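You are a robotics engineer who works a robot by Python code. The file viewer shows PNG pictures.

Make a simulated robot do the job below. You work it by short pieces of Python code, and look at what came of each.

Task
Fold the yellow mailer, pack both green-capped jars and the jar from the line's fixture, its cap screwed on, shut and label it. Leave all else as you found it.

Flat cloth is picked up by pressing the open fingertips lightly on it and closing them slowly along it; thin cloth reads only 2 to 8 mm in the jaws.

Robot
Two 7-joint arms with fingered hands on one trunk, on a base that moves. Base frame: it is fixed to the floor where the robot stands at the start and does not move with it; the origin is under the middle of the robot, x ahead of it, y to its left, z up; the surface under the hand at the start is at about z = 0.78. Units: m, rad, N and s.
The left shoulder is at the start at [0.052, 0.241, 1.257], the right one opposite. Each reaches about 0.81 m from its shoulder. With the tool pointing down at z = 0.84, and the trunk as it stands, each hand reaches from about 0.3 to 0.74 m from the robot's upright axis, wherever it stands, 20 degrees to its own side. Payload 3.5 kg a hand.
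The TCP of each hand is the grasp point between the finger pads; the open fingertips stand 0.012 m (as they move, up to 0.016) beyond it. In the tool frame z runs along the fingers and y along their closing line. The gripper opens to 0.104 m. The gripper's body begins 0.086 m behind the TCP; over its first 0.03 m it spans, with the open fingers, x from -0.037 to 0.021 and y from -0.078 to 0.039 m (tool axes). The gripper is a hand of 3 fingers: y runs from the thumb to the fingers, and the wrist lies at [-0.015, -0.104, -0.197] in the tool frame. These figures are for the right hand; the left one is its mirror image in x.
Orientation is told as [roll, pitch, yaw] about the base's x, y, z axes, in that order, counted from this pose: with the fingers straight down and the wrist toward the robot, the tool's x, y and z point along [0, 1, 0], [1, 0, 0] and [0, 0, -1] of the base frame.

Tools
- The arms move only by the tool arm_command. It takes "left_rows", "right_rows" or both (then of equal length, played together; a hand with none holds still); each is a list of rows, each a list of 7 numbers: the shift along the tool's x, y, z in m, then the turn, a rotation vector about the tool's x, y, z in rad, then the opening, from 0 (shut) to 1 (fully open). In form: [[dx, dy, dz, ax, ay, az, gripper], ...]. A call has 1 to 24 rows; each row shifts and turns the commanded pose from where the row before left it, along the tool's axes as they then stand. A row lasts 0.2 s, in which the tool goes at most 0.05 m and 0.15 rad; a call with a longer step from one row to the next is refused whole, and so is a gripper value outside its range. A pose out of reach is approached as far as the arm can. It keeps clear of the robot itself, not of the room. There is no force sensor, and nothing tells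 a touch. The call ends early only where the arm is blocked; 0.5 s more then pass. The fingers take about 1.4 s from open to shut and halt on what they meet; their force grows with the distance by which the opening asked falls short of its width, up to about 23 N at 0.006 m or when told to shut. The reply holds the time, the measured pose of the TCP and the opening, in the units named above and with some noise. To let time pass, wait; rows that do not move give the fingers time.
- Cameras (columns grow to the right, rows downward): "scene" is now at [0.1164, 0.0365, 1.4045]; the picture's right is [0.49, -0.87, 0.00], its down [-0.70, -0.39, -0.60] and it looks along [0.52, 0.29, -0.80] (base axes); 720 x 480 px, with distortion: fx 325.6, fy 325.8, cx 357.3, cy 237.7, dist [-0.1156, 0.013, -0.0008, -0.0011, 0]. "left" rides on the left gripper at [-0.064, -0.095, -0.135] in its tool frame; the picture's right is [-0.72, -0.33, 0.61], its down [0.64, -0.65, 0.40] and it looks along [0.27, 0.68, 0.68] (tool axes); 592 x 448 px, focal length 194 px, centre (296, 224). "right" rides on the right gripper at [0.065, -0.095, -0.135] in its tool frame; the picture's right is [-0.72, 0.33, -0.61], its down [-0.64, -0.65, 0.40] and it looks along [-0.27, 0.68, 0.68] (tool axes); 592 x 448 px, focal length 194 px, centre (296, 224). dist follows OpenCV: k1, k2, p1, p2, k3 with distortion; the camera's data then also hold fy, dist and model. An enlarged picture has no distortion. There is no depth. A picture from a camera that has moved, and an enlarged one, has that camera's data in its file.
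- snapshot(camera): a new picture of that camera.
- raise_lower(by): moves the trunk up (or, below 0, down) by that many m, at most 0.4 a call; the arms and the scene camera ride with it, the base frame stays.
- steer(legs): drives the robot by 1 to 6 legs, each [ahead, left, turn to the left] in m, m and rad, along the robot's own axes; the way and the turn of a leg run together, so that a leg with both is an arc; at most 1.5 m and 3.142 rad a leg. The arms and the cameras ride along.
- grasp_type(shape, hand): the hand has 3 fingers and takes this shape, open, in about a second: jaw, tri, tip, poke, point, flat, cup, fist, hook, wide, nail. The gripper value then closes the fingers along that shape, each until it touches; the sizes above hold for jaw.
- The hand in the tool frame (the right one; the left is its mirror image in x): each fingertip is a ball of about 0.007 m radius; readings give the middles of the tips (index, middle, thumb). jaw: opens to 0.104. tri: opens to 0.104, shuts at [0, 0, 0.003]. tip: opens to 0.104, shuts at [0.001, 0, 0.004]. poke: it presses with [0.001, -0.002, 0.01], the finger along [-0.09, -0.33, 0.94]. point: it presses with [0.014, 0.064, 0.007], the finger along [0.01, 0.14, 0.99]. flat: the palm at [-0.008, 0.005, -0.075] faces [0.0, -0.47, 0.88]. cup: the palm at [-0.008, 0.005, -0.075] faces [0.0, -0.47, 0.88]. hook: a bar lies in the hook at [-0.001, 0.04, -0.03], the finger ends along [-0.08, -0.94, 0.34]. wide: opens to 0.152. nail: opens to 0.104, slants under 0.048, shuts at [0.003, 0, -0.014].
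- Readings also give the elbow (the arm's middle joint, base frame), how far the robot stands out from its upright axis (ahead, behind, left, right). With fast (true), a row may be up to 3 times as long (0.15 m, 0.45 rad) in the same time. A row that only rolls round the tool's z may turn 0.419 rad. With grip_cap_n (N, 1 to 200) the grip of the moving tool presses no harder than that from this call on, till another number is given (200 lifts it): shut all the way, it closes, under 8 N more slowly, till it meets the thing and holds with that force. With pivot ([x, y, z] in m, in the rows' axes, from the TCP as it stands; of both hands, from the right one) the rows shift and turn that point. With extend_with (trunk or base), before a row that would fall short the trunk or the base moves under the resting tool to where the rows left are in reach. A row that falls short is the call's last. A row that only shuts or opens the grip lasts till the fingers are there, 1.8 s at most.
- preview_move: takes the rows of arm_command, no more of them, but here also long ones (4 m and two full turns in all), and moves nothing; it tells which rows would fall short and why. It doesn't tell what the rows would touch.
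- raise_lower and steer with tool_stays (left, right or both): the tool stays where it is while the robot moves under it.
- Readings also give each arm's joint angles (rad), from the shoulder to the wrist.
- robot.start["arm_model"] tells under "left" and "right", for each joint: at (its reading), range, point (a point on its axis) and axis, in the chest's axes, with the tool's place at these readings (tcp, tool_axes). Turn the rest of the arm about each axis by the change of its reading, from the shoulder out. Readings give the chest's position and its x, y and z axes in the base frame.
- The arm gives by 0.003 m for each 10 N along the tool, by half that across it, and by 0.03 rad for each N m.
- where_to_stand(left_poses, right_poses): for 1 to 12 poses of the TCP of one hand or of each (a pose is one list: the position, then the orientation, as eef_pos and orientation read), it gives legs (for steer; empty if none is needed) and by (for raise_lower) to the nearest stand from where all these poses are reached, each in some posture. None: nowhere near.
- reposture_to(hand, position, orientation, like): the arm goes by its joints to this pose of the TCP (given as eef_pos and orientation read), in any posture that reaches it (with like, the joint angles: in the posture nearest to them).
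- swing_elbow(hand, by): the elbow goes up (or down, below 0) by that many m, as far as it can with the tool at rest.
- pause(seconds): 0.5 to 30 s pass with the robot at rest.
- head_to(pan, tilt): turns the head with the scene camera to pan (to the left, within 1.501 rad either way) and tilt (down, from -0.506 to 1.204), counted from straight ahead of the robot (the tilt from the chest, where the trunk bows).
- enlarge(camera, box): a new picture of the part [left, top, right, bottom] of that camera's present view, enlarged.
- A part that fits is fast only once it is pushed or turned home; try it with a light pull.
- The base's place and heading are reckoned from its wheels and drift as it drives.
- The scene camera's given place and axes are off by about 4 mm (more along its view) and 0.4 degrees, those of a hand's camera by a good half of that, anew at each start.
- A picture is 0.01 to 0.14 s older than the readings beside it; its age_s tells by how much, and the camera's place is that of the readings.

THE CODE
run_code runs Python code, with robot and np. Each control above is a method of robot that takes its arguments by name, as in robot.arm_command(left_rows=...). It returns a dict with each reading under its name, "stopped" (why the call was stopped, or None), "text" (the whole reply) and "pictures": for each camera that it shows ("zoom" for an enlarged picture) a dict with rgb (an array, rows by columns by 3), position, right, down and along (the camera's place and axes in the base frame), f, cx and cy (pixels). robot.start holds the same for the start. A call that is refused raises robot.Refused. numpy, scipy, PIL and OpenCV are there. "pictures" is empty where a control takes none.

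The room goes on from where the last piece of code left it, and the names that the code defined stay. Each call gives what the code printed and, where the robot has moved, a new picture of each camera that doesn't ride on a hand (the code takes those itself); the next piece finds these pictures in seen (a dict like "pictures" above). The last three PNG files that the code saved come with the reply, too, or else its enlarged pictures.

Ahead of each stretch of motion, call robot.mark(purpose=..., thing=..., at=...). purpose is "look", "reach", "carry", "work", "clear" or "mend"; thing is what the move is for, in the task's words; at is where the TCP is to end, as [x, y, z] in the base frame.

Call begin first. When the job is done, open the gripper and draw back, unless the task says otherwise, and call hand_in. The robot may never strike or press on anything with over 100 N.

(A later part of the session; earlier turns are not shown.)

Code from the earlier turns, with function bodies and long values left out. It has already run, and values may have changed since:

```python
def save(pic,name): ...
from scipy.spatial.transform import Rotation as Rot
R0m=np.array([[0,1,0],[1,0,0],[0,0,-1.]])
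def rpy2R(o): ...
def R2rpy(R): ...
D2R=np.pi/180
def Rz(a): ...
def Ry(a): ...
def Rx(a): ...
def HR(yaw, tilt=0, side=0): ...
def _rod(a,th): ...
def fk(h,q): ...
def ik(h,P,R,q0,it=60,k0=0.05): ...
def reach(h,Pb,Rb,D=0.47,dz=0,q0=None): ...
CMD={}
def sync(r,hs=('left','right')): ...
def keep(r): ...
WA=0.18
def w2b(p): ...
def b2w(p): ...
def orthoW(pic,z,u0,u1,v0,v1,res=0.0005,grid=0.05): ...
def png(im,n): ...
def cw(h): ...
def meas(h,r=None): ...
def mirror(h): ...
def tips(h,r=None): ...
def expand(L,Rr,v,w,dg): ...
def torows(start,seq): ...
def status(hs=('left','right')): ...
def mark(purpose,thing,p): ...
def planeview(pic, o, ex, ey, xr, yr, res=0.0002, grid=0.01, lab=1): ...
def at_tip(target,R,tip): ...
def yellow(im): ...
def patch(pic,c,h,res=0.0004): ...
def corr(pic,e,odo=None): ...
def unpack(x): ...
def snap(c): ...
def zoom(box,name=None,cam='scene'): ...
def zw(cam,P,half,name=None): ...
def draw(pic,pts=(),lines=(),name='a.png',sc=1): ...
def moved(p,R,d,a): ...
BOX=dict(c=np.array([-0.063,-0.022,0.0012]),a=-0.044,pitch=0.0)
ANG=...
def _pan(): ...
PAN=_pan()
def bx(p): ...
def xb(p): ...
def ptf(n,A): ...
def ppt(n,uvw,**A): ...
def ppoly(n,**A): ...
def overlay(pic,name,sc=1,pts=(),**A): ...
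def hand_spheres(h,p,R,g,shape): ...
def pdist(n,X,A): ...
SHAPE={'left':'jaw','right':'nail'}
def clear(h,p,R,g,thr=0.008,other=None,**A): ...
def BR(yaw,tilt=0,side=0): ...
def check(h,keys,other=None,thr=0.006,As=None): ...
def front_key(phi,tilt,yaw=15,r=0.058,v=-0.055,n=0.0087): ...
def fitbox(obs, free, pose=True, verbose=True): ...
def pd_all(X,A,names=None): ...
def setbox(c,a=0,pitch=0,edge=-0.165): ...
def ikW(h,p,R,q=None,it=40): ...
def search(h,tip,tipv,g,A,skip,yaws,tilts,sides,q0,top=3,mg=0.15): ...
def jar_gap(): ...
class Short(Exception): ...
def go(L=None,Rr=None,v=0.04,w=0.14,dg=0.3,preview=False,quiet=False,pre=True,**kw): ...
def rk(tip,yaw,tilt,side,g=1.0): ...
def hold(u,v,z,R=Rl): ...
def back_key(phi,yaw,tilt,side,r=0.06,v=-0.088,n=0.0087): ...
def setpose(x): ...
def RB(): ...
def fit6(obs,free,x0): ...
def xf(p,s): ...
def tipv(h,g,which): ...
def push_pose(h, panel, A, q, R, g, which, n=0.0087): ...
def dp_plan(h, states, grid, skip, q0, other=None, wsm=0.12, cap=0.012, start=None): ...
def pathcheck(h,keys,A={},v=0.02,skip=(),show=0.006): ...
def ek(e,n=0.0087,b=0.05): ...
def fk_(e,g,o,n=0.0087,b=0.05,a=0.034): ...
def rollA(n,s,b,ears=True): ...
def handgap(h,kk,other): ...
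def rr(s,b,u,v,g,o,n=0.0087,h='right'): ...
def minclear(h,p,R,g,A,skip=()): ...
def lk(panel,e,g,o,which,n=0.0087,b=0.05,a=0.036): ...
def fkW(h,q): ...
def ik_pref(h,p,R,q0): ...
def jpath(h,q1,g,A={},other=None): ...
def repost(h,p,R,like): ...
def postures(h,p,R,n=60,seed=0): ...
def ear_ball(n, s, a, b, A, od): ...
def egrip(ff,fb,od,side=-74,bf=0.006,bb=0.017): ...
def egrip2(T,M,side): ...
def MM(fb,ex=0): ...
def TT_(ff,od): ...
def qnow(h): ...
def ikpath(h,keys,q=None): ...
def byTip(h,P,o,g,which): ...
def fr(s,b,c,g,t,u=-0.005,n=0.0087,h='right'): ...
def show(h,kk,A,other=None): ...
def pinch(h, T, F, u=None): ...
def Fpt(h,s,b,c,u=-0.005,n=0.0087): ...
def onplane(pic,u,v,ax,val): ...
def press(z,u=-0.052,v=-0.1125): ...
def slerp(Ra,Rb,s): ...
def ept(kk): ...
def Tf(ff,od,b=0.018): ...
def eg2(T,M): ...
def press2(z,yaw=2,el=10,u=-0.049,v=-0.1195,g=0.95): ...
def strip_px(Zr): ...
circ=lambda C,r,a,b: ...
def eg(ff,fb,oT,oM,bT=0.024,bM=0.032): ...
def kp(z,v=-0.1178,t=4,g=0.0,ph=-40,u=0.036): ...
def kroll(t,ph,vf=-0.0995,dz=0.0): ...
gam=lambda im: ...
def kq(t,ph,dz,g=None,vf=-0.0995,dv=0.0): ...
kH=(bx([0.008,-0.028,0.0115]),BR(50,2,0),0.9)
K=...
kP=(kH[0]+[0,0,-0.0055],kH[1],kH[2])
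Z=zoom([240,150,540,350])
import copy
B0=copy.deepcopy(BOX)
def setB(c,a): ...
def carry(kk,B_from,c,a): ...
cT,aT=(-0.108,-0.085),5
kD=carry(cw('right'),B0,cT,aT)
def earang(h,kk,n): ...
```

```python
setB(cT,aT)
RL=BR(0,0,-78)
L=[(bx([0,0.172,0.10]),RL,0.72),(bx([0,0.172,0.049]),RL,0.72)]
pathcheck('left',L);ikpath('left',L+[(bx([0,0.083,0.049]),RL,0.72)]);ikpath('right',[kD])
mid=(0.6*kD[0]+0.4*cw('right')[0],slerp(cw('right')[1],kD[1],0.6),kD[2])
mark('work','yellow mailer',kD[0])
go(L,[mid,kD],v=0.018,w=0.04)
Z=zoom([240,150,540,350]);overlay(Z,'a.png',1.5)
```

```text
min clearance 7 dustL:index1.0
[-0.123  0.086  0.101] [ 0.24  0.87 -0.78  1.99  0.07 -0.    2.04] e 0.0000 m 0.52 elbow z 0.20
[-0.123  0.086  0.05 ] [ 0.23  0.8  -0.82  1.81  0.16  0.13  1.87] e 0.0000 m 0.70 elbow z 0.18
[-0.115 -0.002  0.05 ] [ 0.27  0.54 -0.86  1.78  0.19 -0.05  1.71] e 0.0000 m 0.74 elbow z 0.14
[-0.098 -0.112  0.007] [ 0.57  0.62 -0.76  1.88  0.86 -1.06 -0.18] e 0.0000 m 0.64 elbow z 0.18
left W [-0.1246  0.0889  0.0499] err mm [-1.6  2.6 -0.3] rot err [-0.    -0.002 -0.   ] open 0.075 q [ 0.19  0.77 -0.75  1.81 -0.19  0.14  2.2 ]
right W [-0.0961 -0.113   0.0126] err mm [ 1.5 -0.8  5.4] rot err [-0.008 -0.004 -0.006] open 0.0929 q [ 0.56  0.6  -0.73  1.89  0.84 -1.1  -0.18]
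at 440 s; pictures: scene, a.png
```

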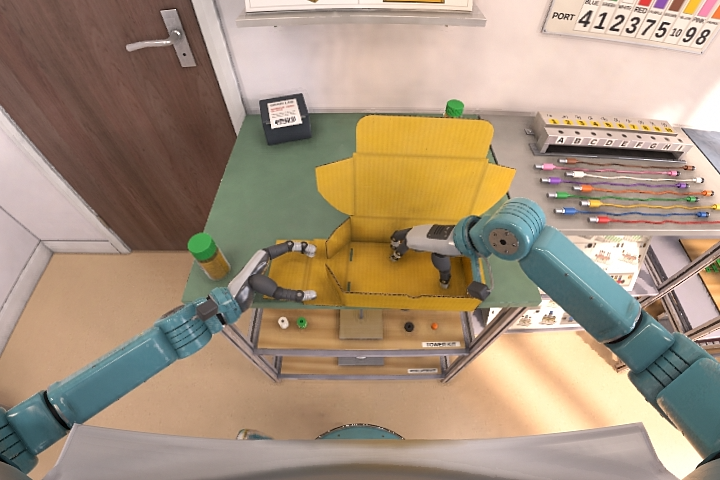

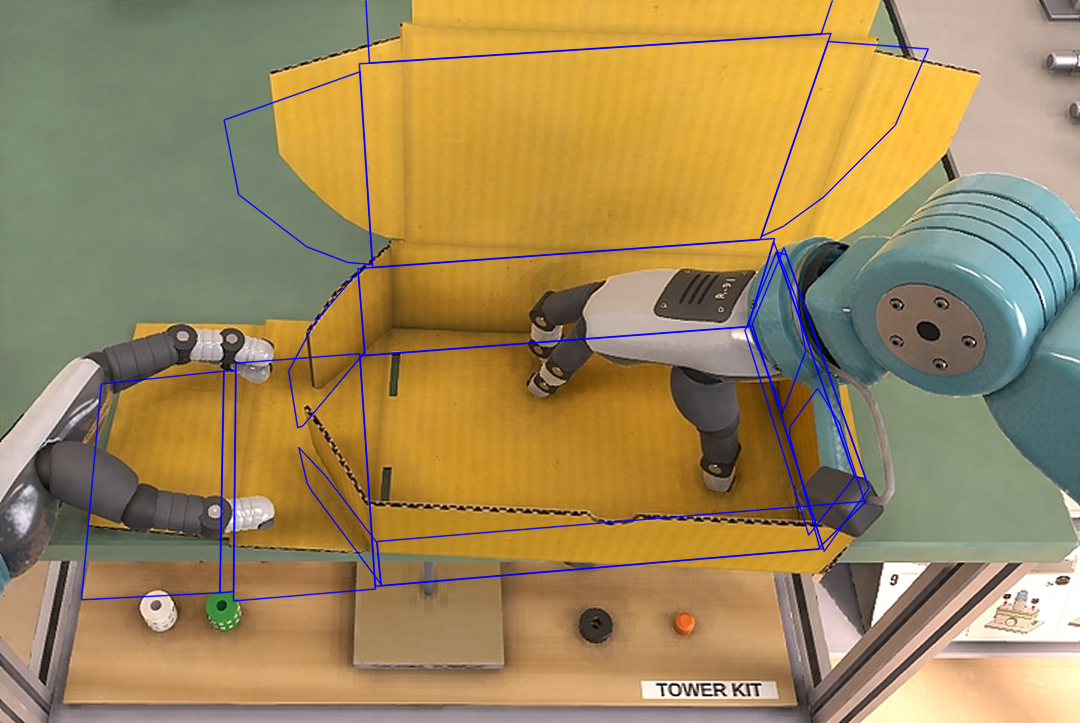

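```python
BOX.update(copy.deepcopy(B0));overlay(Z,'a.png',1.5)
print(np.round(xb(tips('right')),4),np.round(xb(tips('left')),4))
import linecache,re
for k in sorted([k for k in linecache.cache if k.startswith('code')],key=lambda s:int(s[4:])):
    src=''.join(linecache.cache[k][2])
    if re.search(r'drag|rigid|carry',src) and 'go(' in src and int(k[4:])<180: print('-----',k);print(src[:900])
```

```text
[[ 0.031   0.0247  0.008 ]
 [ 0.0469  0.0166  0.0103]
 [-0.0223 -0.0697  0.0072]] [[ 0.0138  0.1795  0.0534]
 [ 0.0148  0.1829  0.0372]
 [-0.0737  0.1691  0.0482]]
at 440 s; pictures: a.png
```

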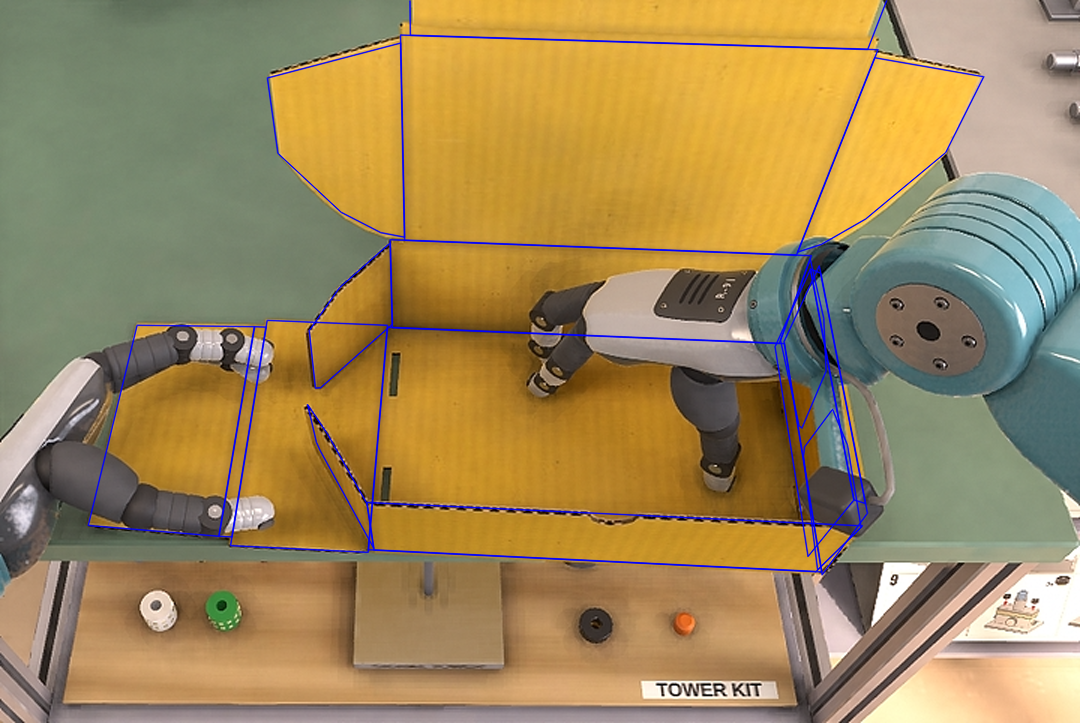

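```python
p,R,g=cw('right')
kD=(p+[-0.041,0.001,0],R,g)
setB((B0['c'][0]-0.04,B0['c'][1]),-3.0)
RL=BR(0,0,-78)
kL=(bx([0,0.172,0.049]),RL,0.72)
ikpath('right',[kD]);ikpath('left',[kL,(bx([0,0.083,0.049]),RL,0.72)])
mark('work','yellow mailer',kD[0])
go([kL],[kD],v=0.009,w=0.04)
Z=zoom([240,160,540,360]);overlay(Z,'a.png',1.5)
```

```text
[-0.139 -0.111  0.007] [ 0.47  0.67 -0.75  2.03  0.78 -1.07 -0.1 ] e 0.0000 m 0.48 elbow z 0.17
[-0.135  0.081  0.05 ] [ 0.38  0.86 -0.99  1.77  0.03  0.24  2.07] e 0.0000 m 0.75 elbow z 0.19
[-0.14  -0.008  0.05 ] [ 0.4   0.64 -1.03  1.78  0.12  0.04  1.87] e 0.0000 m 0.74 elbow z 0.16
left W [-0.1355  0.082   0.0486] err mm [-0.3  1.4 -1.6] rot err [-0.004 -0.004 -0.003] open 0.075 q [ 0.32  0.83 -0.9   1.75 -0.19  0.26  2.26]
right W [-0.1349 -0.1106  0.0131] err mm [3.7 0.6 5.9] rot err [-0.015 -0.006  0.005] open 0.0936 q [ 0.47  0.65 -0.73  2.04  0.78 -1.11 -0.11]
at 441 s; pictures: scene, a.png
```

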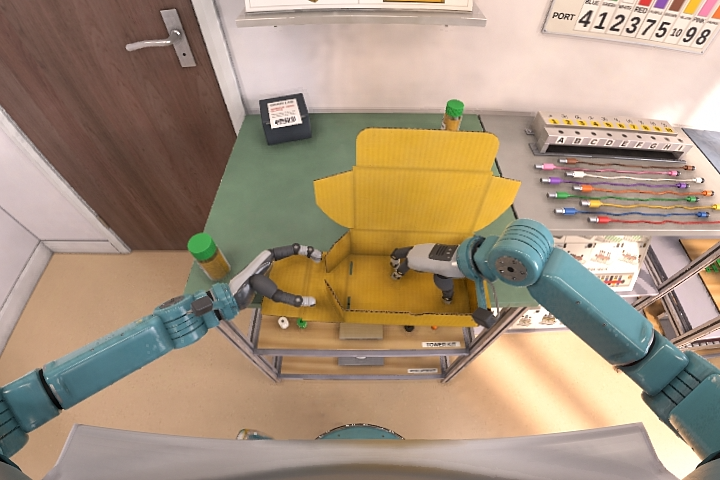

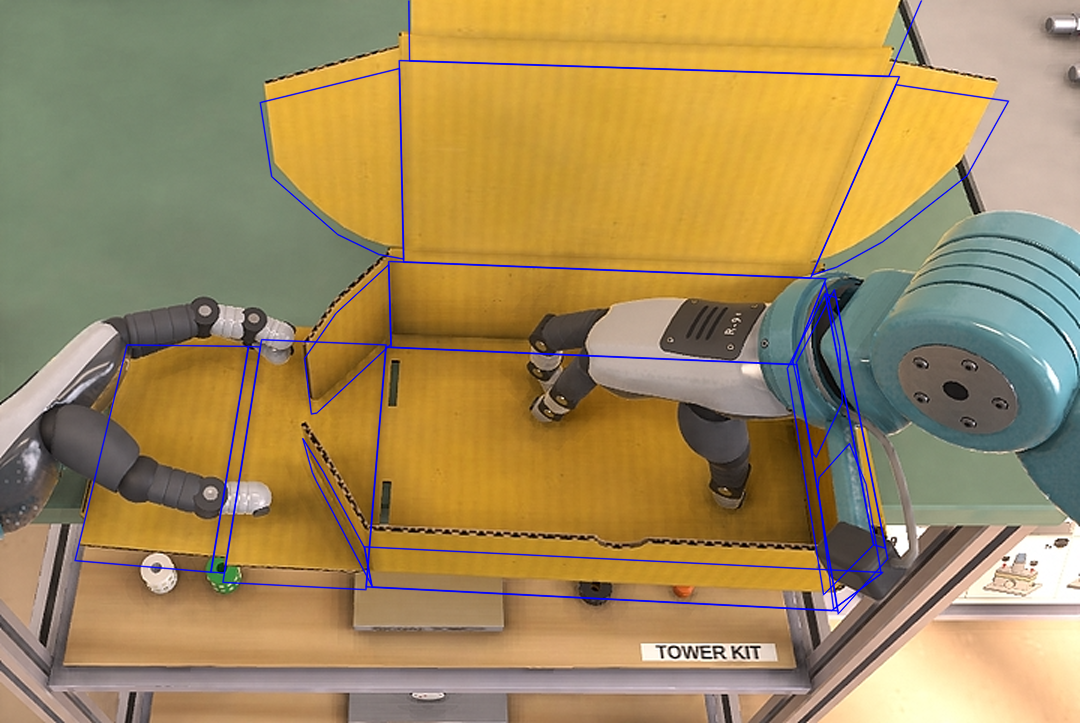

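```python
k=1/1.5
obs=[(Z,400*k,33*k,'lid',(0.2835,0.107)),(Z,892*k,48*k,'lid',(0.2835,-0.107)),(Z,389*k,248*k,'back',(0.1445,0.115)),(Z,370*k,527*k,'front',(-0.144,0.115)),(Z,371*k,573*k,'base',(-0.0725,0.118)),(Z,80*k,546*k,'innerL',(-0.0655,0.269)),(Z,838*k,596*k,'base',(-0.0725,-0.118)),(Z,265*k,82*k,'dustL',(0.256,0.171)),(Z,386*k,334*k,'base',(0.0715,0.118))]
fitbox(obs,['front','back','lid'])
overlay(Z,'a.png',1.5)
print(np.round(xb(tips('right')),4),np.round(xb(tips('left')),4))
print('corner',ppt('innerL',[-0.0655,0.269,0]),ppt('innerL',[-0.068,0.20,0]))
im=orthoW(Z,0,-0.25,-0.05,-0.05,0.25,res=0.0004,grid=0.02);png(im,'b.png')
```

```text
c [-0.1351 -0.0923  0.0012] a -2.7 deg {'front': np.float64(84.9), 'back': np.float64(82.8), 'lid': np.float64(1.0)} res mm [1.2 0.5 0.6 0.7 0.8 0.5 1.2 0.9 1. ]
[[ 0.0225  0.0267  0.0085]
 [ 0.0383  0.0197  0.0105]
 [-0.0226 -0.0681  0.0084]] [[ 0.0349  0.1684  0.0522]
 [ 0.0364  0.1715  0.036 ]
 [-0.0532  0.171   0.0468]]
corner [-0.1881  0.1795  0.0012] [-0.1938  0.1106  0.0012]
at 441 s; pictures: a.png, b.png
```

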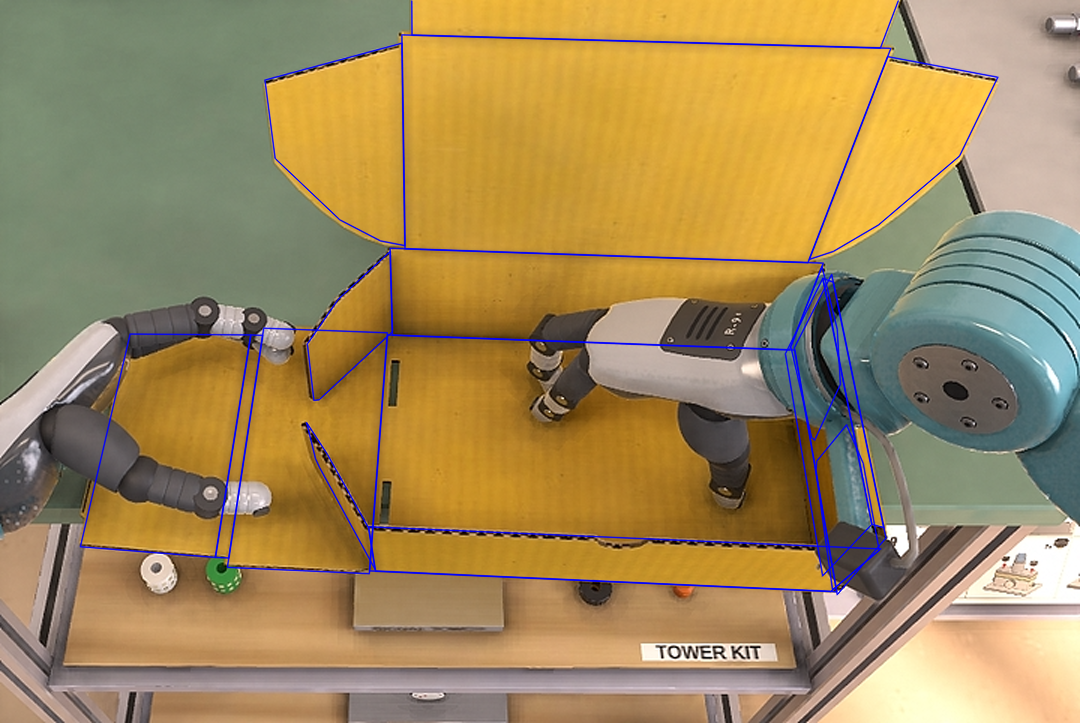

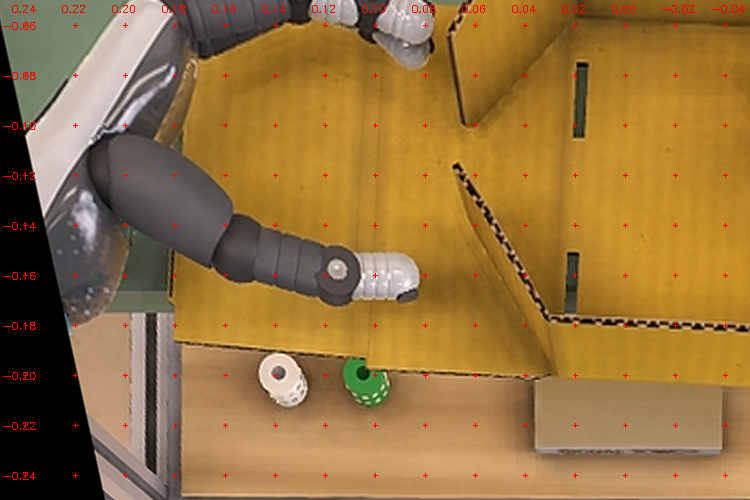

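```python
RL=BR(0,0,-78)
sweep=[(bx([0,0.15,0.049]),RL,0.72),(bx([0,0.083,0.049]),RL,0.72)]
def th(P,o,g): return byTip('left',bx(P),o,g,'thumb')
out_=[(bx([-0.004,0.155,0.052]),RL,0.72),(bx([-0.03,0.215,0.065]),slerp(RL,BR(-72,42,0),0.45),0.6),th([-0.062,0.288,0.018],(-72,42,0),0.5),th([-0.060,0.283,-0.0115],(-72,42,0),0.5),th([-0.0575,0.254,-0.0105],(-72,42,0),0.5)]
Aear=dict(earFL=78,earBL=78)
q=ikpath('left',sweep+out_)
for kk in out_: show('left',kk,Aear,other=cw('right'))
sv=CMD['left'];CMD['left']=[w2b(out_[0][0]),Rz(WA)@out_[0][1],0.72];pathcheck('left',out_[1:],Aear,v=0.01);CMD['left']=sv
print(bx([-0.0575,0.254,0]),ppt('innerL',[-0.066,0.254,0]))
```

```text
[-0.128  0.058  0.05 ] [ 0.41  0.79 -1.01  1.75  0.02  0.19  2.06] e 0.0000 m 0.76 elbow z 0.18
[-0.131 -0.009  0.05 ] [ 0.43  0.63 -1.04  1.75  0.13  0.04  1.88] e 0.0000 m 0.76 elbow z 0.16
[-0.132  0.063  0.053] [ 0.45  0.84 -1.07  1.77  0.29  0.19  1.83] e 0.0000 m 0.74 elbow z 0.19
[-0.155  0.124  0.066] [ 0.52  1.04 -1.11  1.79  0.04  0.47  1.52] e 0.0000 m 0.72 elbow z 0.24
[-0.177  0.176  0.043] [ 0.47  1.15 -1.03  1.78 -0.27  0.68  1.01] e 0.0000 m 0.74 elbow z 0.27
[-0.176  0.17   0.014] [ 0.45  1.07 -1.03  1.68 -0.29  0.71  0.97] e 0.0000 m 0.84 elbow z 0.25
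[-0.175  0.141  0.015] [ 0.48  1.02 -1.06  1.72 -0.34  0.63  1.01] e 0.0000 m 0.79 elbow z 0.24
[-0.132  0.063  0.053] g 0.72 [array([-0.049,  0.153,  0.052]), array([0.04 , 0.152, 0.049])] []
[-0.155  0.124  0.066] g 0.60 [array([-0.062,  0.225,  0.045]), array([0.003, 0.201, 0.08 ])] []
[-0.177  0.176  0.043] g 0.50 [array([-0.062,  0.288,  0.018]), array([-0.044,  0.24 ,  0.061])] []
[-0.176  0.17   0.014] g 0.50 [array([-0.06 ,  0.283, -0.011]), array([-0.042,  0.235,  0.032])] []
[-0.175  0.141  0.015] g 0.50 [array([-0.057,  0.254, -0.01 ]), array([-0.039,  0.206,  0.033])] ['innerL:thumb2.2 -10']
  step 17 [-0.175  0.161  0.014] 2 innerL:thumb2.8
  step 18 [-0.175  0.151  0.014] -4 innerL:thumb2.5
  step 19 [-0.175  0.141  0.015] -10 innerL:thumb2.2
min clearance -10 innerL:thumb2.2
[-0.1808  0.1641  0.0012] [-0.1893  0.1645  0.0012]
at 441 s; pictures: none, as the robot has not moved
```

```python
mark('work','yellow mailer',sweep[-1][0])
go(sweep,None,v=[0.022,0.016])
Z1=zoom([240,160,540,360],'b.png')
mark('reach','yellow mailer',out_[3][0])
go(out_[:4],None,v=[0.03,0.03,0.03,0.012],w=0.145)
print(np.round(xb(tips('left')),4))
Z=zoom([240,160,540,360]);overlay(Z,'a.png',1.5,**Aear)
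Lc=snap('left');save(Lc,'c.png')
```

```text
left W [-0.1317 -0.0068  0.0498] err mm [-0.4  2.5 -0.4] rot err [-0.005 -0.005 -0.001] open 0.075 q [ 0.4   0.62 -1.01  1.74 -0.22  0.06  2.2 ]
left W [-0.1759  0.1731  0.0133] err mm [-0.2  2.6 -0.3] rot err [ 0.001 -0.    -0.005] open 0.0514 q [ 0.18  0.93 -0.61  1.67 -0.67  0.83  1.24]
[[-0.0506  0.2356  0.0313]
 [-0.0351  0.2406  0.0311]
 [-0.0603  0.2854 -0.0128]]
at 447 s; pictures: scene, b.png, a.png, c.png
```

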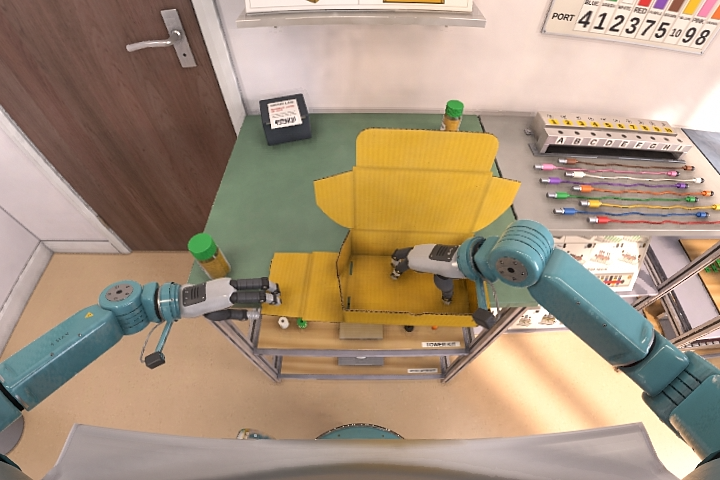

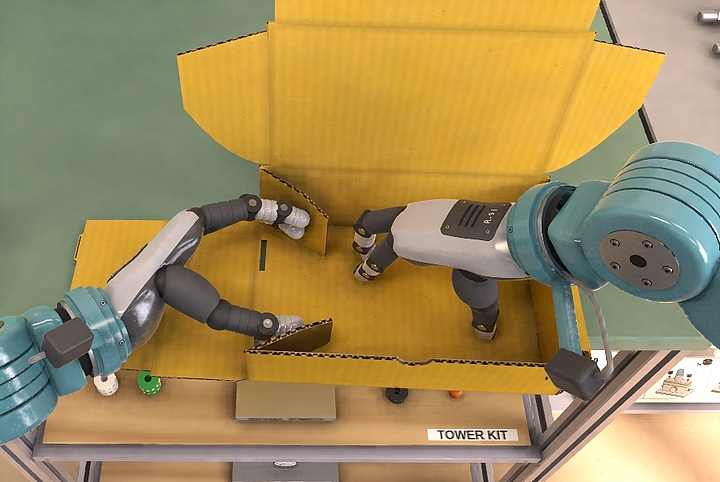

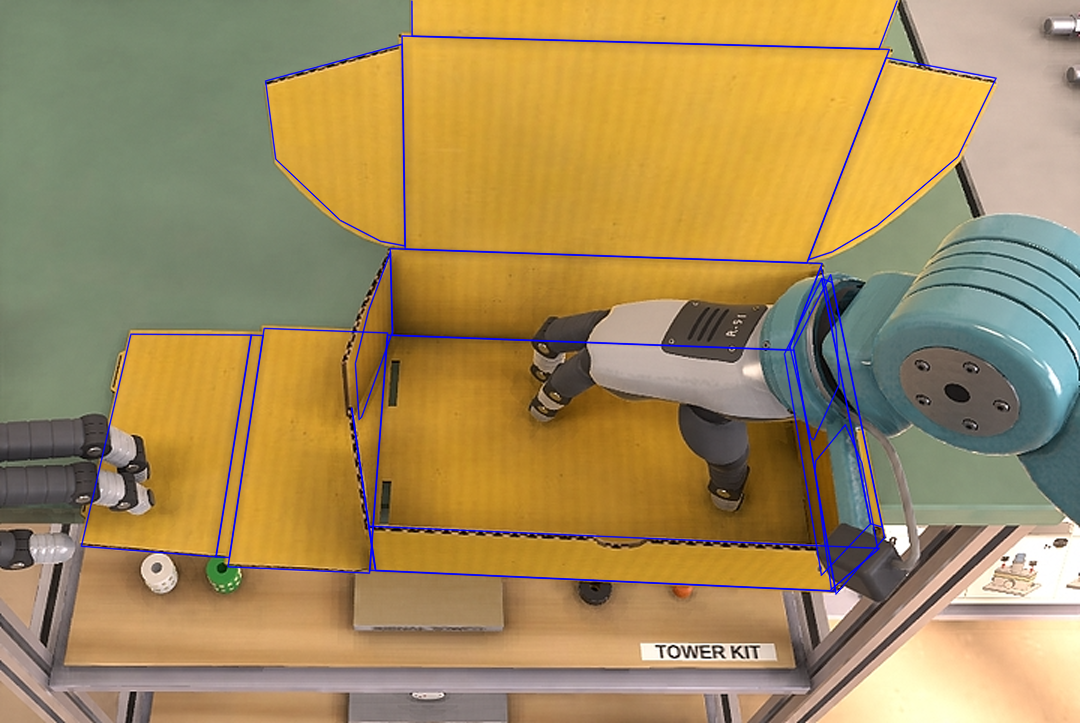

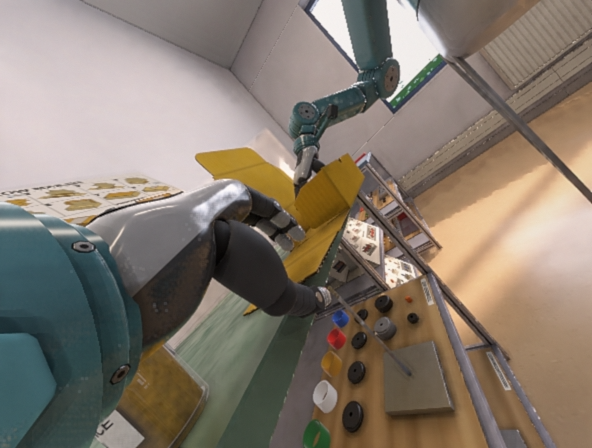

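```python
ANG['earFL']=76;ANG['earBL']=76
def AL(s,b1,b2=0):
    A={'sideL':s,'stripL':b1,'innerL':b2}
    if s>45:A['earFL']=A['earBL']=max(76,min(s,92))
    return A
def tl(s,b1,c,u,g,o,b2=0,n=0.0087):
    return push_pose('left','innerL',AL(s,b1,b2),(u,c),BR(*o),g,'thumb',n)
def mc(h,kk,A,skip=()):
    S,N=hand_spheres(h,np.array(kk[0]),kk[1],kk[2],SHAPE[h]);best=(1,'')
    for n in PAN:
        d=pdist(n,S[:,:3],A)-S[:,3]
        for i in np.argsort(d)[:40]:
            if not any(N[i].startswith(s) for s in skip): best=min(best,(round(d[i]*1000),n+':'+N[i])) if best[1] else (round(d[i]*1000),n+':'+N[i]);break
    return best
S_,N_=hand_spheres('left',np.zeros(3),np.eye(3),1.0,'jaw')
for s_,n_ in zip(S_,N_):
    if n_.startswith('thumb'):print(n_,np.round(s_,4))
for s,b in[(92,0),(92,20),(92,40),(90,60),(75,72),(60,80),(60,90),(55,95)]:
    print(s,b,[(t,mc('left',tl(s,b,0.215,-0.005,1.0,(-90,t,0)),AL(s,b),skip=('thumb3','thumb2.8'))) for t in(10,25,40,50,60,70)])
```

```text
thumb0.0 [ 0.    -0.035 -0.1    0.019]
thumb0.2 [ 0.     -0.037  -0.0888  0.0177]
thumb0.5 [ 0.     -0.039  -0.0775  0.0165]
thumb0.8 [ 0.     -0.041  -0.0662  0.0152]
thumb1.0 [ 0.    -0.043 -0.055  0.014]
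thumb1.2 [ 0.     -0.047  -0.0468  0.0128]
thumb1.5 [ 0.     -0.051  -0.0385  0.0115]
thumb1.8 [ 0.     -0.055  -0.0302  0.0102]
thumb2.0 [ 0.    -0.059 -0.022  0.009]
thumb2.2 [ 0.     -0.059  -0.016   0.0087]
thumb2.5 [ 0.     -0.059  -0.01    0.0085]
thumb2.8 [ 0.     -0.059  -0.004   0.0082]
thumb3.0 [ 0.    -0.059  0.002  0.008]
92 0 [(10, (-8, 'innerL:thumb1.0')), (25, (4, 'innerL:thumb2.5')), (40, (7, 'innerL:thumb2.5')), (50, (8, 'innerL:thumb2.5')), (60, (9, 'innerL:thumb2.5')), (70, (10, 'innerL:thumb2.5'))]
92 20 [(10, (5, 'innerL:thumb2.5')), (25, (7, 'innerL:thumb2.5')), (40, (9, 'innerL:thumb2.5')), (50, (10, 'innerL:thumb2.5')), (60, (11, 'innerL:thumb2.5')), (70, (11, 'innerL:thumb2.5'))]
92 40 [(10, (8, 'innerL:thumb2.5')), (25, (10, 'innerL:thumb2.5')), (40, (11, 'innerL:thumb2.5')), (50, (11, 'innerL:thumb2.5')), (60, (11, 'innerL:thumb2.5')), (70, (10, 'innerL:thumb2.5'))]
90 60 [(10, (10, 'innerL:thumb2.5')), (25, (11, 'innerL:thumb2.5')), (40, (11, 'innerL:thumb2.5')), (50, (10, 'innerL:thumb2.5')), (60, (10, 'innerL:thumb2.5')), (70, (9, 'innerL:thumb2.5'))]
75 72 [(10, (10, 'innerL:thumb2.5')), (25, (11, 'innerL:thumb2.5')), (40, (11, 'innerL:thumb2.5')), (50, (11, 'innerL:thumb2.5')), (60, (10, 'innerL:thumb2.5')), (70, (9, 'innerL:thumb2.5'))]
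60 80 [(10, (9, 'innerL:thumb2.5')), (25, (10, 'innerL:thumb2.5')), (40, (11, 'innerL:thumb2.5')), (50, (11, 'innerL:thumb2.5')), (60, (10, 'innerL:thumb2.5')), (70, (10, 'innerL:thumb2.5'))]
60 90 [(10, (10, 'innerL:thumb2.5')), (25, (11, 'innerL:thumb2.5')), (40, (11, 'innerL:thumb2.5')), (50, (10, 'innerL:thumb2.5')), (60, (10, 'innerL:thumb2.5')), (70, (9, 'innerL:thumb2.5'))]
55 95 [(10, (10, 'innerL:thumb2.5')), (25, (11, 'innerL:thumb2.5')), (40, (11, 'innerL:thumb2.5')), (50, (10, 'innerL:thumb2.5')), (60, (10, 'innerL:thumb2.5')), (70, (9, 'innerL:thumb2.5'))]
at 447 s; pictures: none, as the robot has not moved
```

```python
B1=copy.deepcopy(BOX);pR,RR_,gR=cw('right')
spec=[(5,0.262,-0.058,0.5,(-72,42,0),0),(14,0.257,-0.054,0.5,(-73,42,0),0),(28,0.254,-0.044,0.55,(-75,42,0),0),(45,0.25,-0.032,0.65,(-78,41,0),0),(60,0.245,-0.022,0.8,(-82,39,0),0.014),(74,0.238,-0.012,0.9,(-85,37,0),0.030),(87,0.228,-0.005,1.0,(-88,35,0),0.046)]
Lk=[th([-0.0585,0.268,-0.0105],(-72,42,0),0.5)];Rk=[None]
for s,c,u,g,o,du in spec:
    BOX['c']=B1['c']+[max(du-0.007,0),0,0]
    kk=tl(s,0,c,u,g,o);kr=(pR+[du,0,0],RR_,gR);Lk.append(kk);Rk.append(kr)
    print(s,np.round(kk[0],3),mc('left',kk,AL(s,0),skip=('thumb3','thumb2.8')),[x for x in clear('left',*kk,other=kr,**AL(s,0)) if 'inner' not in x])
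BOX.update(copy.deepcopy(B1))
q=ikpath('left',Lk)
```

```text
5 [-0.175  0.15   0.029] (-6, 'innerL:thumb2.5') []
14 [-0.171  0.142  0.05 ] (-6, 'innerL:thumb2.5') []
28 [-0.162  0.127  0.083] (-4, 'innerL:thumb2.2') []
45 [-0.152  0.097  0.117] (0, 'innerL:thumb2.5') []
60 [-0.138  0.061  0.139] (2, 'innerL:thumb2.5') []
74 [-0.115  0.025  0.148] (3, 'innerL:thumb2.5') []
87 [-0.096 -0.007  0.146] (5, 'innerL:thumb2.5') []
[-0.175  0.155  0.015] [ 0.21  0.92 -0.65  1.69 -0.69  0.77  1.26] e 0.0000 m 0.82 elbow z 0.21
[-0.175  0.15   0.029] [ 0.22  0.95 -0.66  1.75 -0.68  0.73  1.29] e 0.0000 m 0.76 elbow z 0.21
[-0.171  0.142  0.05 ] [ 0.28  0.98 -0.7   1.81 -0.69  0.7   1.35] e 0.0000 m 0.70 elbow z 0.22
[-0.162  0.127  0.083] [ 0.4   1.   -0.76  1.88 -0.72  0.67  1.47] e 0.0000 m 0.64 elbow z 0.24
[-0.152  0.097  0.117] [ 0.61  0.99 -0.9   1.93 -0.8   0.63  1.66] e 0.0000 m 0.59 elbow z 0.25
[-0.138  0.061  0.139] [ 0.84  0.91 -1.06  1.9  -0.89  0.63  1.83] e 0.0000 m 0.61 elbow z 0.25
[-0.115  0.025  0.148] [ 1.02  0.78 -1.18  1.8  -0.93  0.65  1.92] e 0.0000 m 0.72 elbow z 0.26
[-0.096 -0.007  0.146] [ 1.13  0.65 -1.26  1.65 -0.93  0.69  1.93] e 0.0000 m 0.86 elbow z 0.27
at 447 s; pictures: none, as the robot has not moved
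```

```python
mark('work','yellow mailer',Lk[4][0])
go(Lk[:5],None,v=[0.009,0.009,0.012,0.016,0.016])
Z=zoom([240,160,540,360]);overlay(Z,'a.png',1.5,**AL(45,0))
Lc=snap('left');overlay(Lc,'c.png',1.5,**AL(45,0))
```

```text
left W [-0.1532  0.0982  0.1164] err mm [-1.   1.2 -0.6] rot err [ 0.002 -0.003 -0.003] open 0.0686 q [ 0.55  0.96 -0.82  1.93 -0.87  0.66  1.7 ]
at 450 s; pictures: scene, a.png, c.png
```

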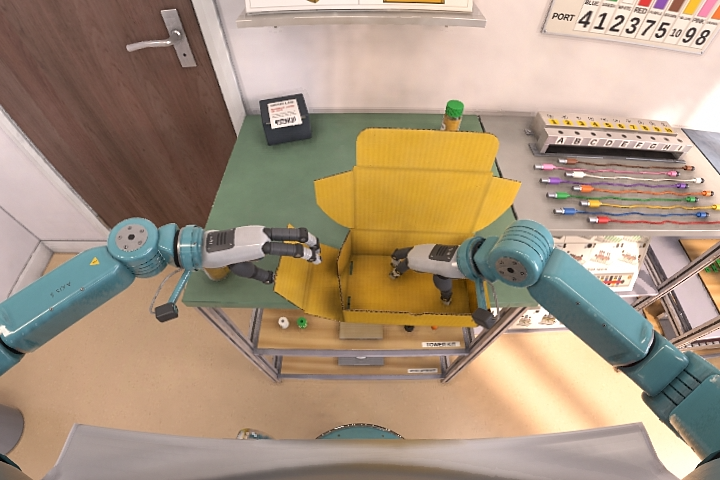

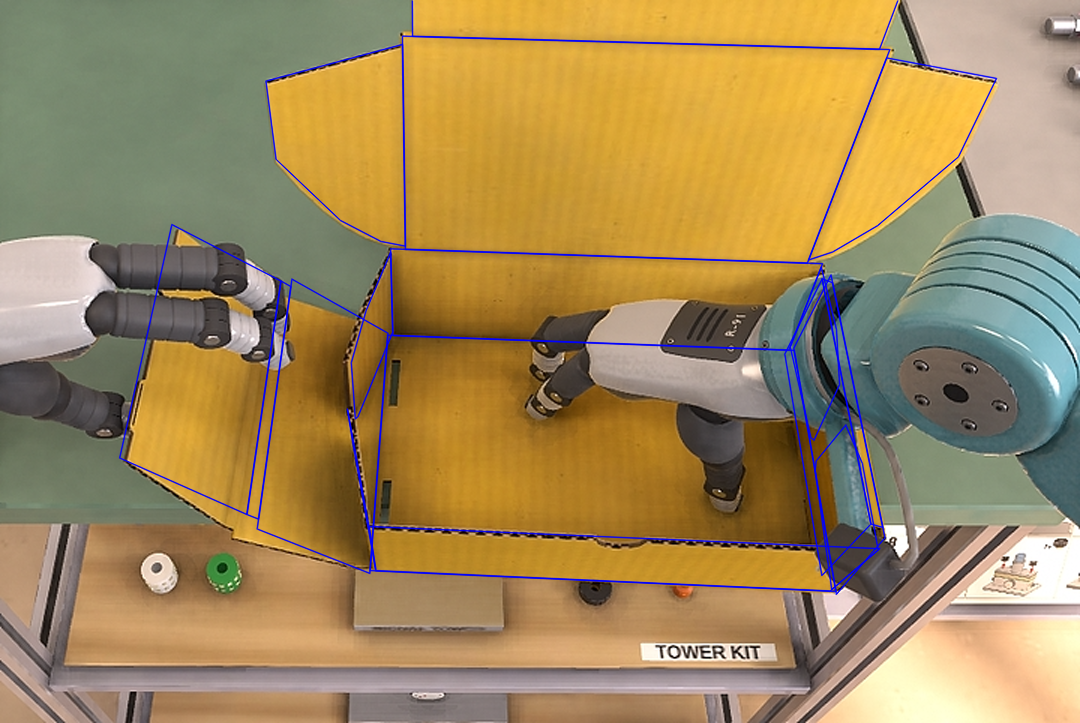

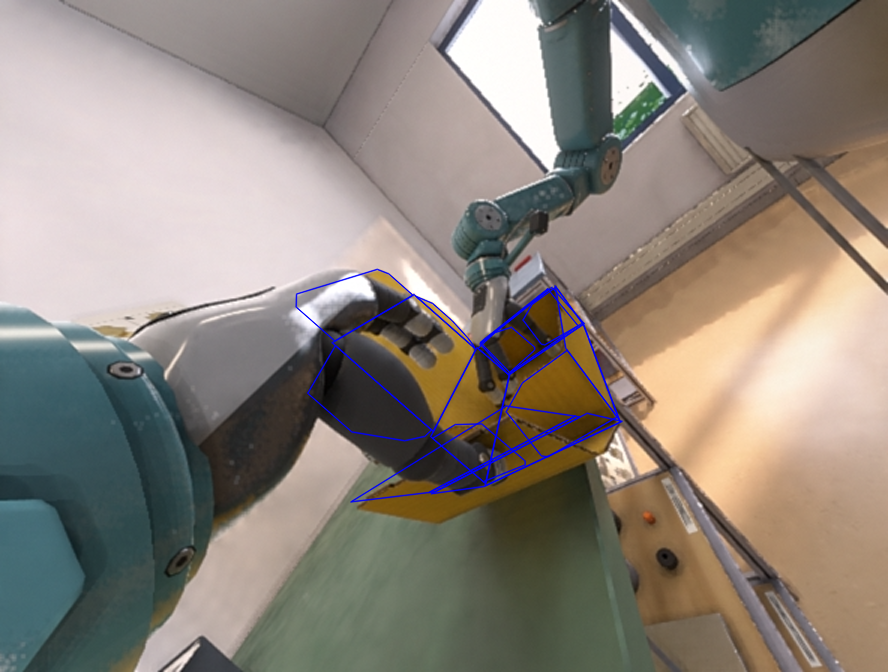

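```python
Z2=zw('scene',ppt('stripL',[-0.04,0.195,0],**AL(32,10,15)),45,'b.png')
obs=[(Z,232*k,538*k,'sideL',(-0.073,0.191)),(Z,124*k,459*k,'innerL',(-0.0655,0.269)),(Z,179*k,229*k,'innerL',(0.0655,0.269))]
ANG['sideL']=30;ANG['innerL']=25
fitbox(obs,['sideL','innerL'],pose=False)
overlay(Z2,'a.png',1.5)
Z3=zw('left',ppt('stripL',[-0.068,0.195,0]),50,'c.png')
print(np.round(xb(tips('left')),4))
```

```text
c [-0.1351 -0.0923  0.0012] a -2.7 deg {'sideL': np.float64(31.4), 'innerL': np.float64(28.1)} res mm [3.4 2.  0.5]
[[-0.0257  0.1555  0.1391]
 [-0.0095  0.1594  0.1387]
 [-0.0334  0.2208  0.0826]]
at 450 s; pictures: b.png, a.png, c.png
```

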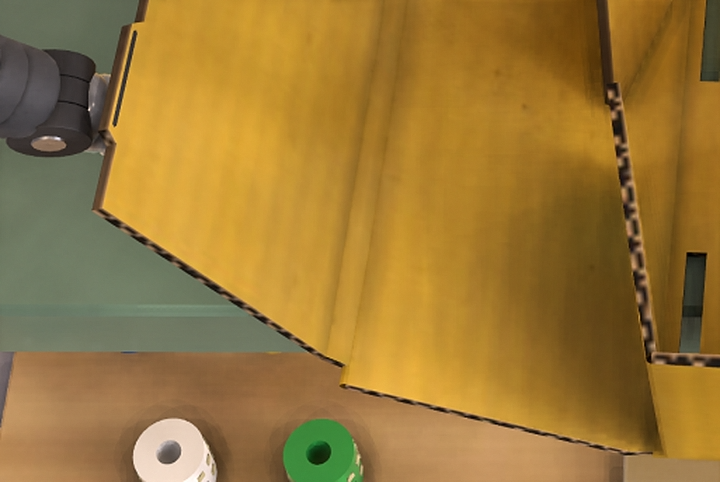

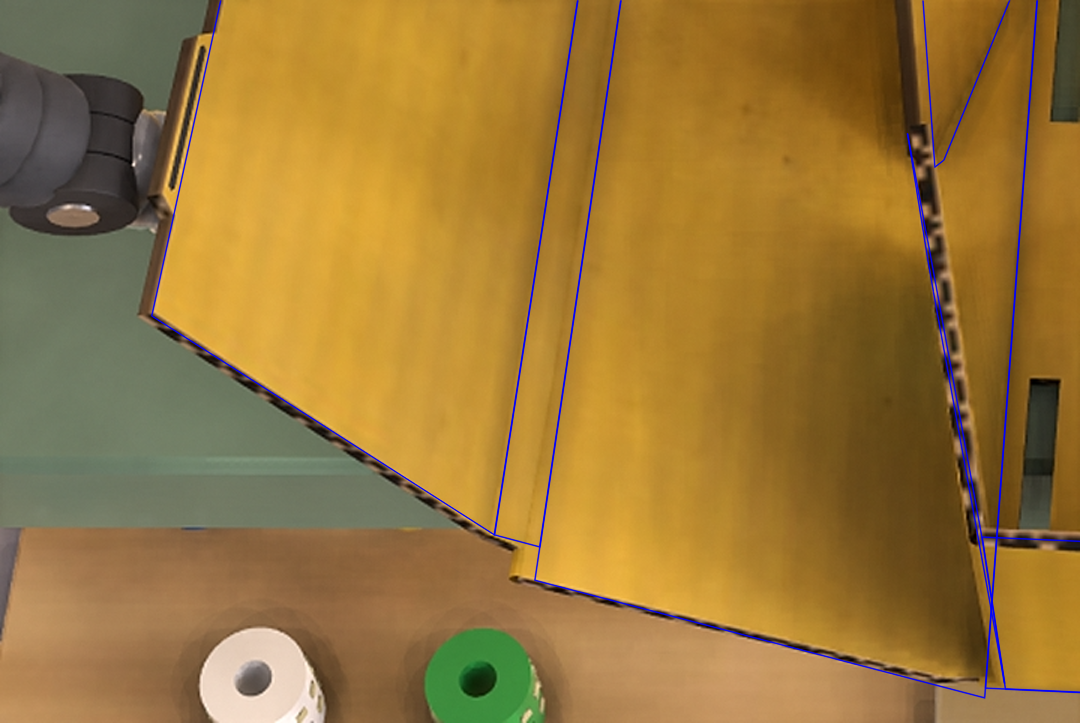

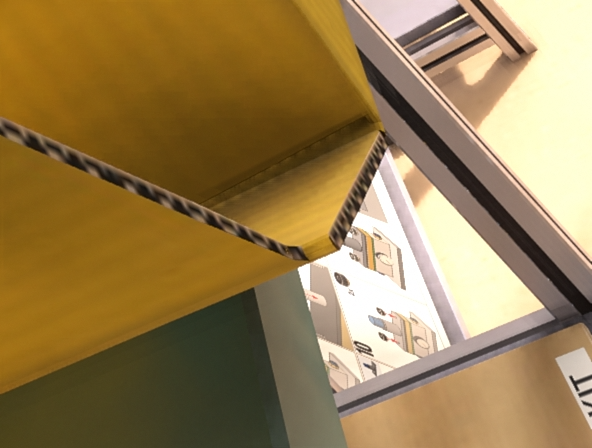

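```python
Z3=zw('left',ppt('stripL',[-0.07,0.195,0]),19);png(gam(Z3['rgb'],0.7) if True else None,'a.png') if False else save(Z3,'a.png')
Z4=zw('scene',bx([0,0.125,0.03]),32,'b.png')
Z5=zw('scene',bx([-0.03,-0.112,0.03]),40,'c.png')
for n in('earFL','earBL'):
    sg=-1 if n=='earFL' else 1
    P=xb(ppt(n,[sg*0.0745,0.178,-0.00115]));print(n,P,np.degrees(np.arctan2(P[2],P[1]-0.118)-np.arcsin(0.00115/np.hypot(P[2],P[1]-0.118))))
```

```text
earFL [-0.0112  0.1314  0.0084] 27.965741675116636
earBL [0.0115 0.1314 0.0106] 34.515979179149745
at 450 s; pictures: a.png, b.png, c.png
```

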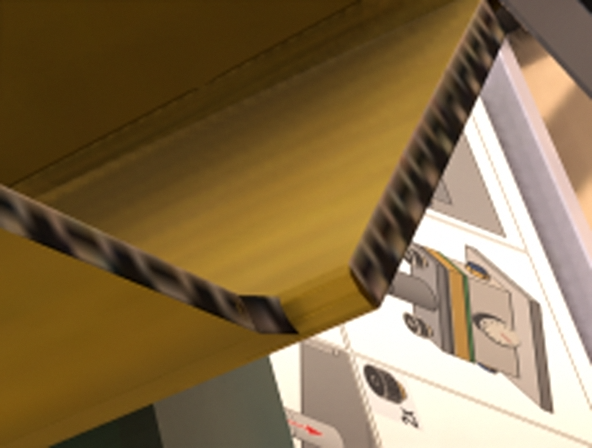

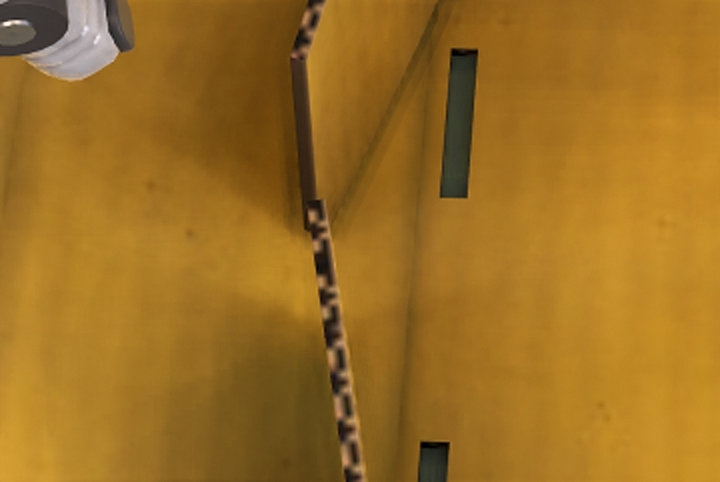

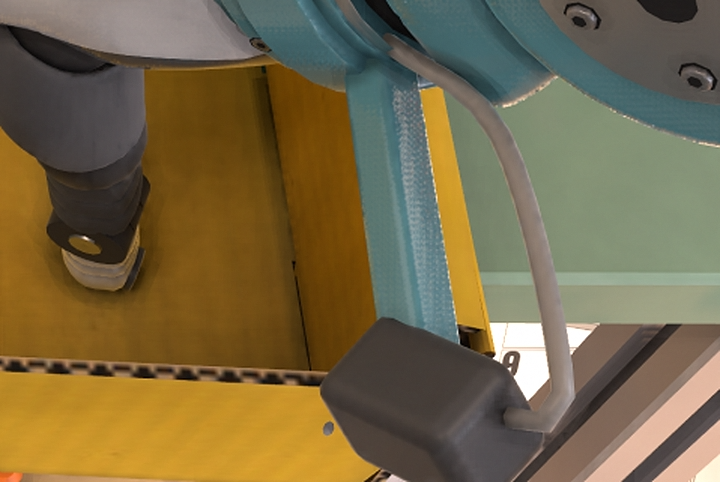

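```python
Z3b=zw('left',ppt('stripL',[-0.07,0.195,0]),40)
ims=[planeview(Z3b,bx([uu,0,0]),-RB()[:,1],[0,0,1],(-0.215,-0.145),(0.015,0.075),res=0.0001,grid=0.005) for uu in(-0.068,-0.073)]
png(np.hstack(ims),'a.png')
print(xb(b2w(Z3b['position'])))
for nm,pts in[('strip',[(246,312),(286,315)]),('inner',[(0,200),(246,312)])]:
    P=[onplane(Z3,*p,0,-0.068) for p in pts];d=P[0]-P[1];print(nm,np.round(P,4),np.degrees(np.arctan2(d[2],d[1])))
P=[onplane(Z3,*p,0,-0.073) for p in[(366,287),(497,12)]];d=P[0]-P[1];print(np.round(P,4),np.degrees(np.arctan2(d[2],d[1])))
```

```text
[-0.1243  0.3343  0.1553]
strip [[-0.068   0.1929  0.0437]
 [-0.068   0.1889  0.0395]] 46.959049917909574
inner [[-0.068   0.2064  0.065 ]
 [-0.068   0.1929  0.0437]] 57.63284780094517
[[-0.073   0.1907  0.0405]
 [-0.073   0.1324  0.0095]] 28.06383340437525
at 450 s; pictures: a.png
```

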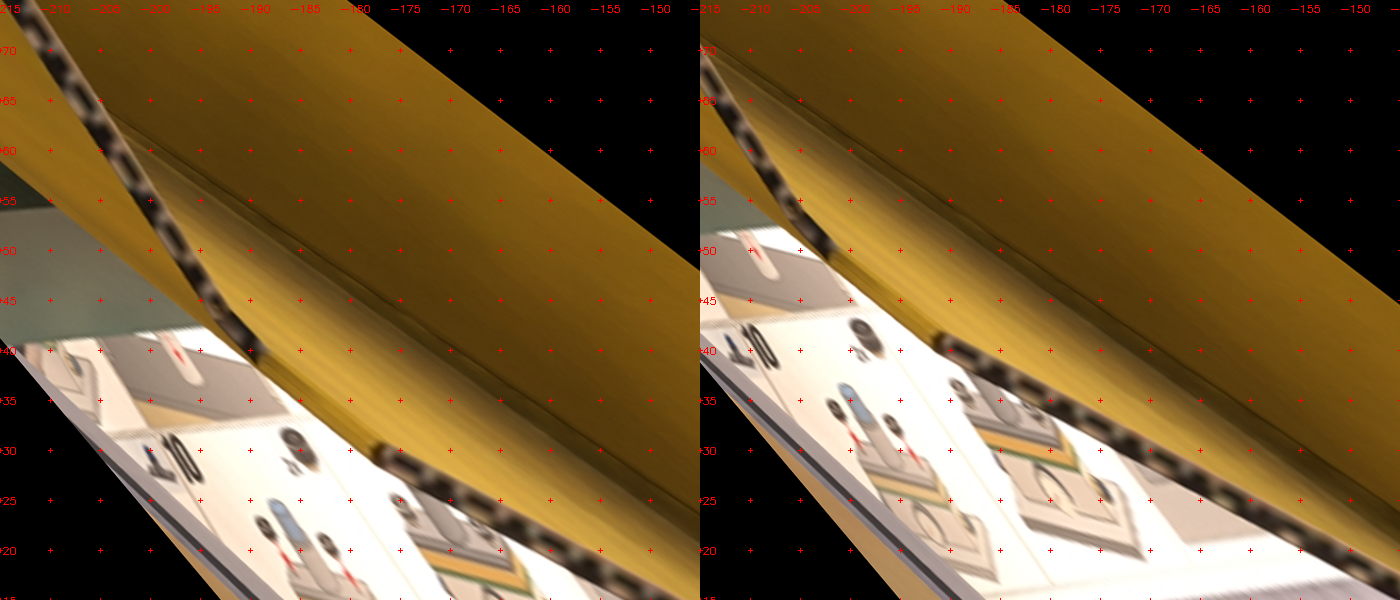

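```python
ANG.update(sideL=28,stripL=19,innerL=11)
def prof(show=True):
    z=zw('left',ppt('stripL',[-0.07,0.195,0]),60)
    ims=[planeview(z,bx([uu,0,0]),-RB()[:,1],[0,0,1],(-0.225,-0.095),(0.0,0.13),res=0.0002,grid=0.01) for uu in(-0.068,-0.073)]
    png(np.hstack(ims),'a.png');return z
E0=zw('scene',bx([0,0.135,0.03]),45)
kk=tl(36,16,0.249,-0.028,0.7,(-79,40,0),b2=9)
print(xb(kk[0]+kk[1]@tipv('left',kk[2],'thumb')),kk[0]-cw('left')[0])
```

```text
[-0.028   0.2137  0.0888] [ 0.0037 -0.0065  0.0028]
at 450 s; pictures: 905_zoom.png
```

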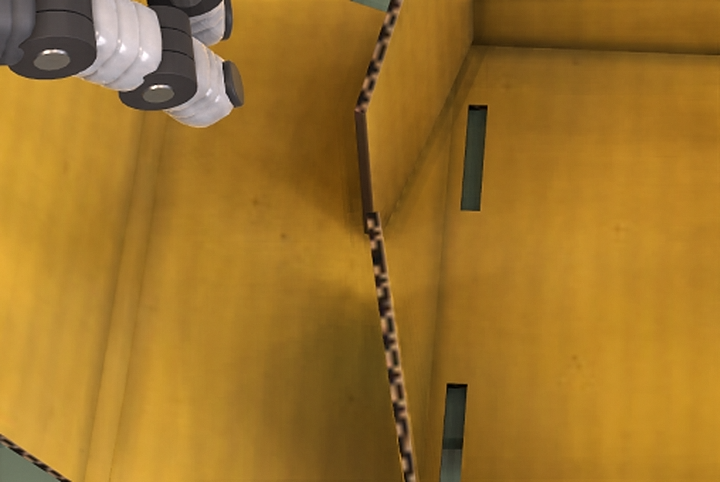

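```python
kk=tl(37,17,0.249,-0.028,0.7,(-79,40,0),b2=10)
mark('work','yellow mailer',kk[0])
go([kk],None,v=0.006)
print(np.round(xb(tips('left')),4))
z=prof()
E1=zw('scene',bx([0,0.135,0.03]),45)
png(np.hstack([E0['rgb'][:,200:560],E1['rgb'][:,200:560]]).astype(np.uint8),'b.png')
```

```text
left W [-0.1502  0.0892  0.1222] err mm [-1.5  1.9 -0.4] rot err [-0.002 -0.009  0.004] open 0.0723 q [ 0.61  0.95 -0.86  1.94 -0.92  0.65  1.76]
[[-0.0223  0.1443  0.1458]
 [-0.0056  0.1484  0.1462]
 [-0.0284  0.2108  0.0912]]
at 451 s; pictures: scene, a.png, b.png
```

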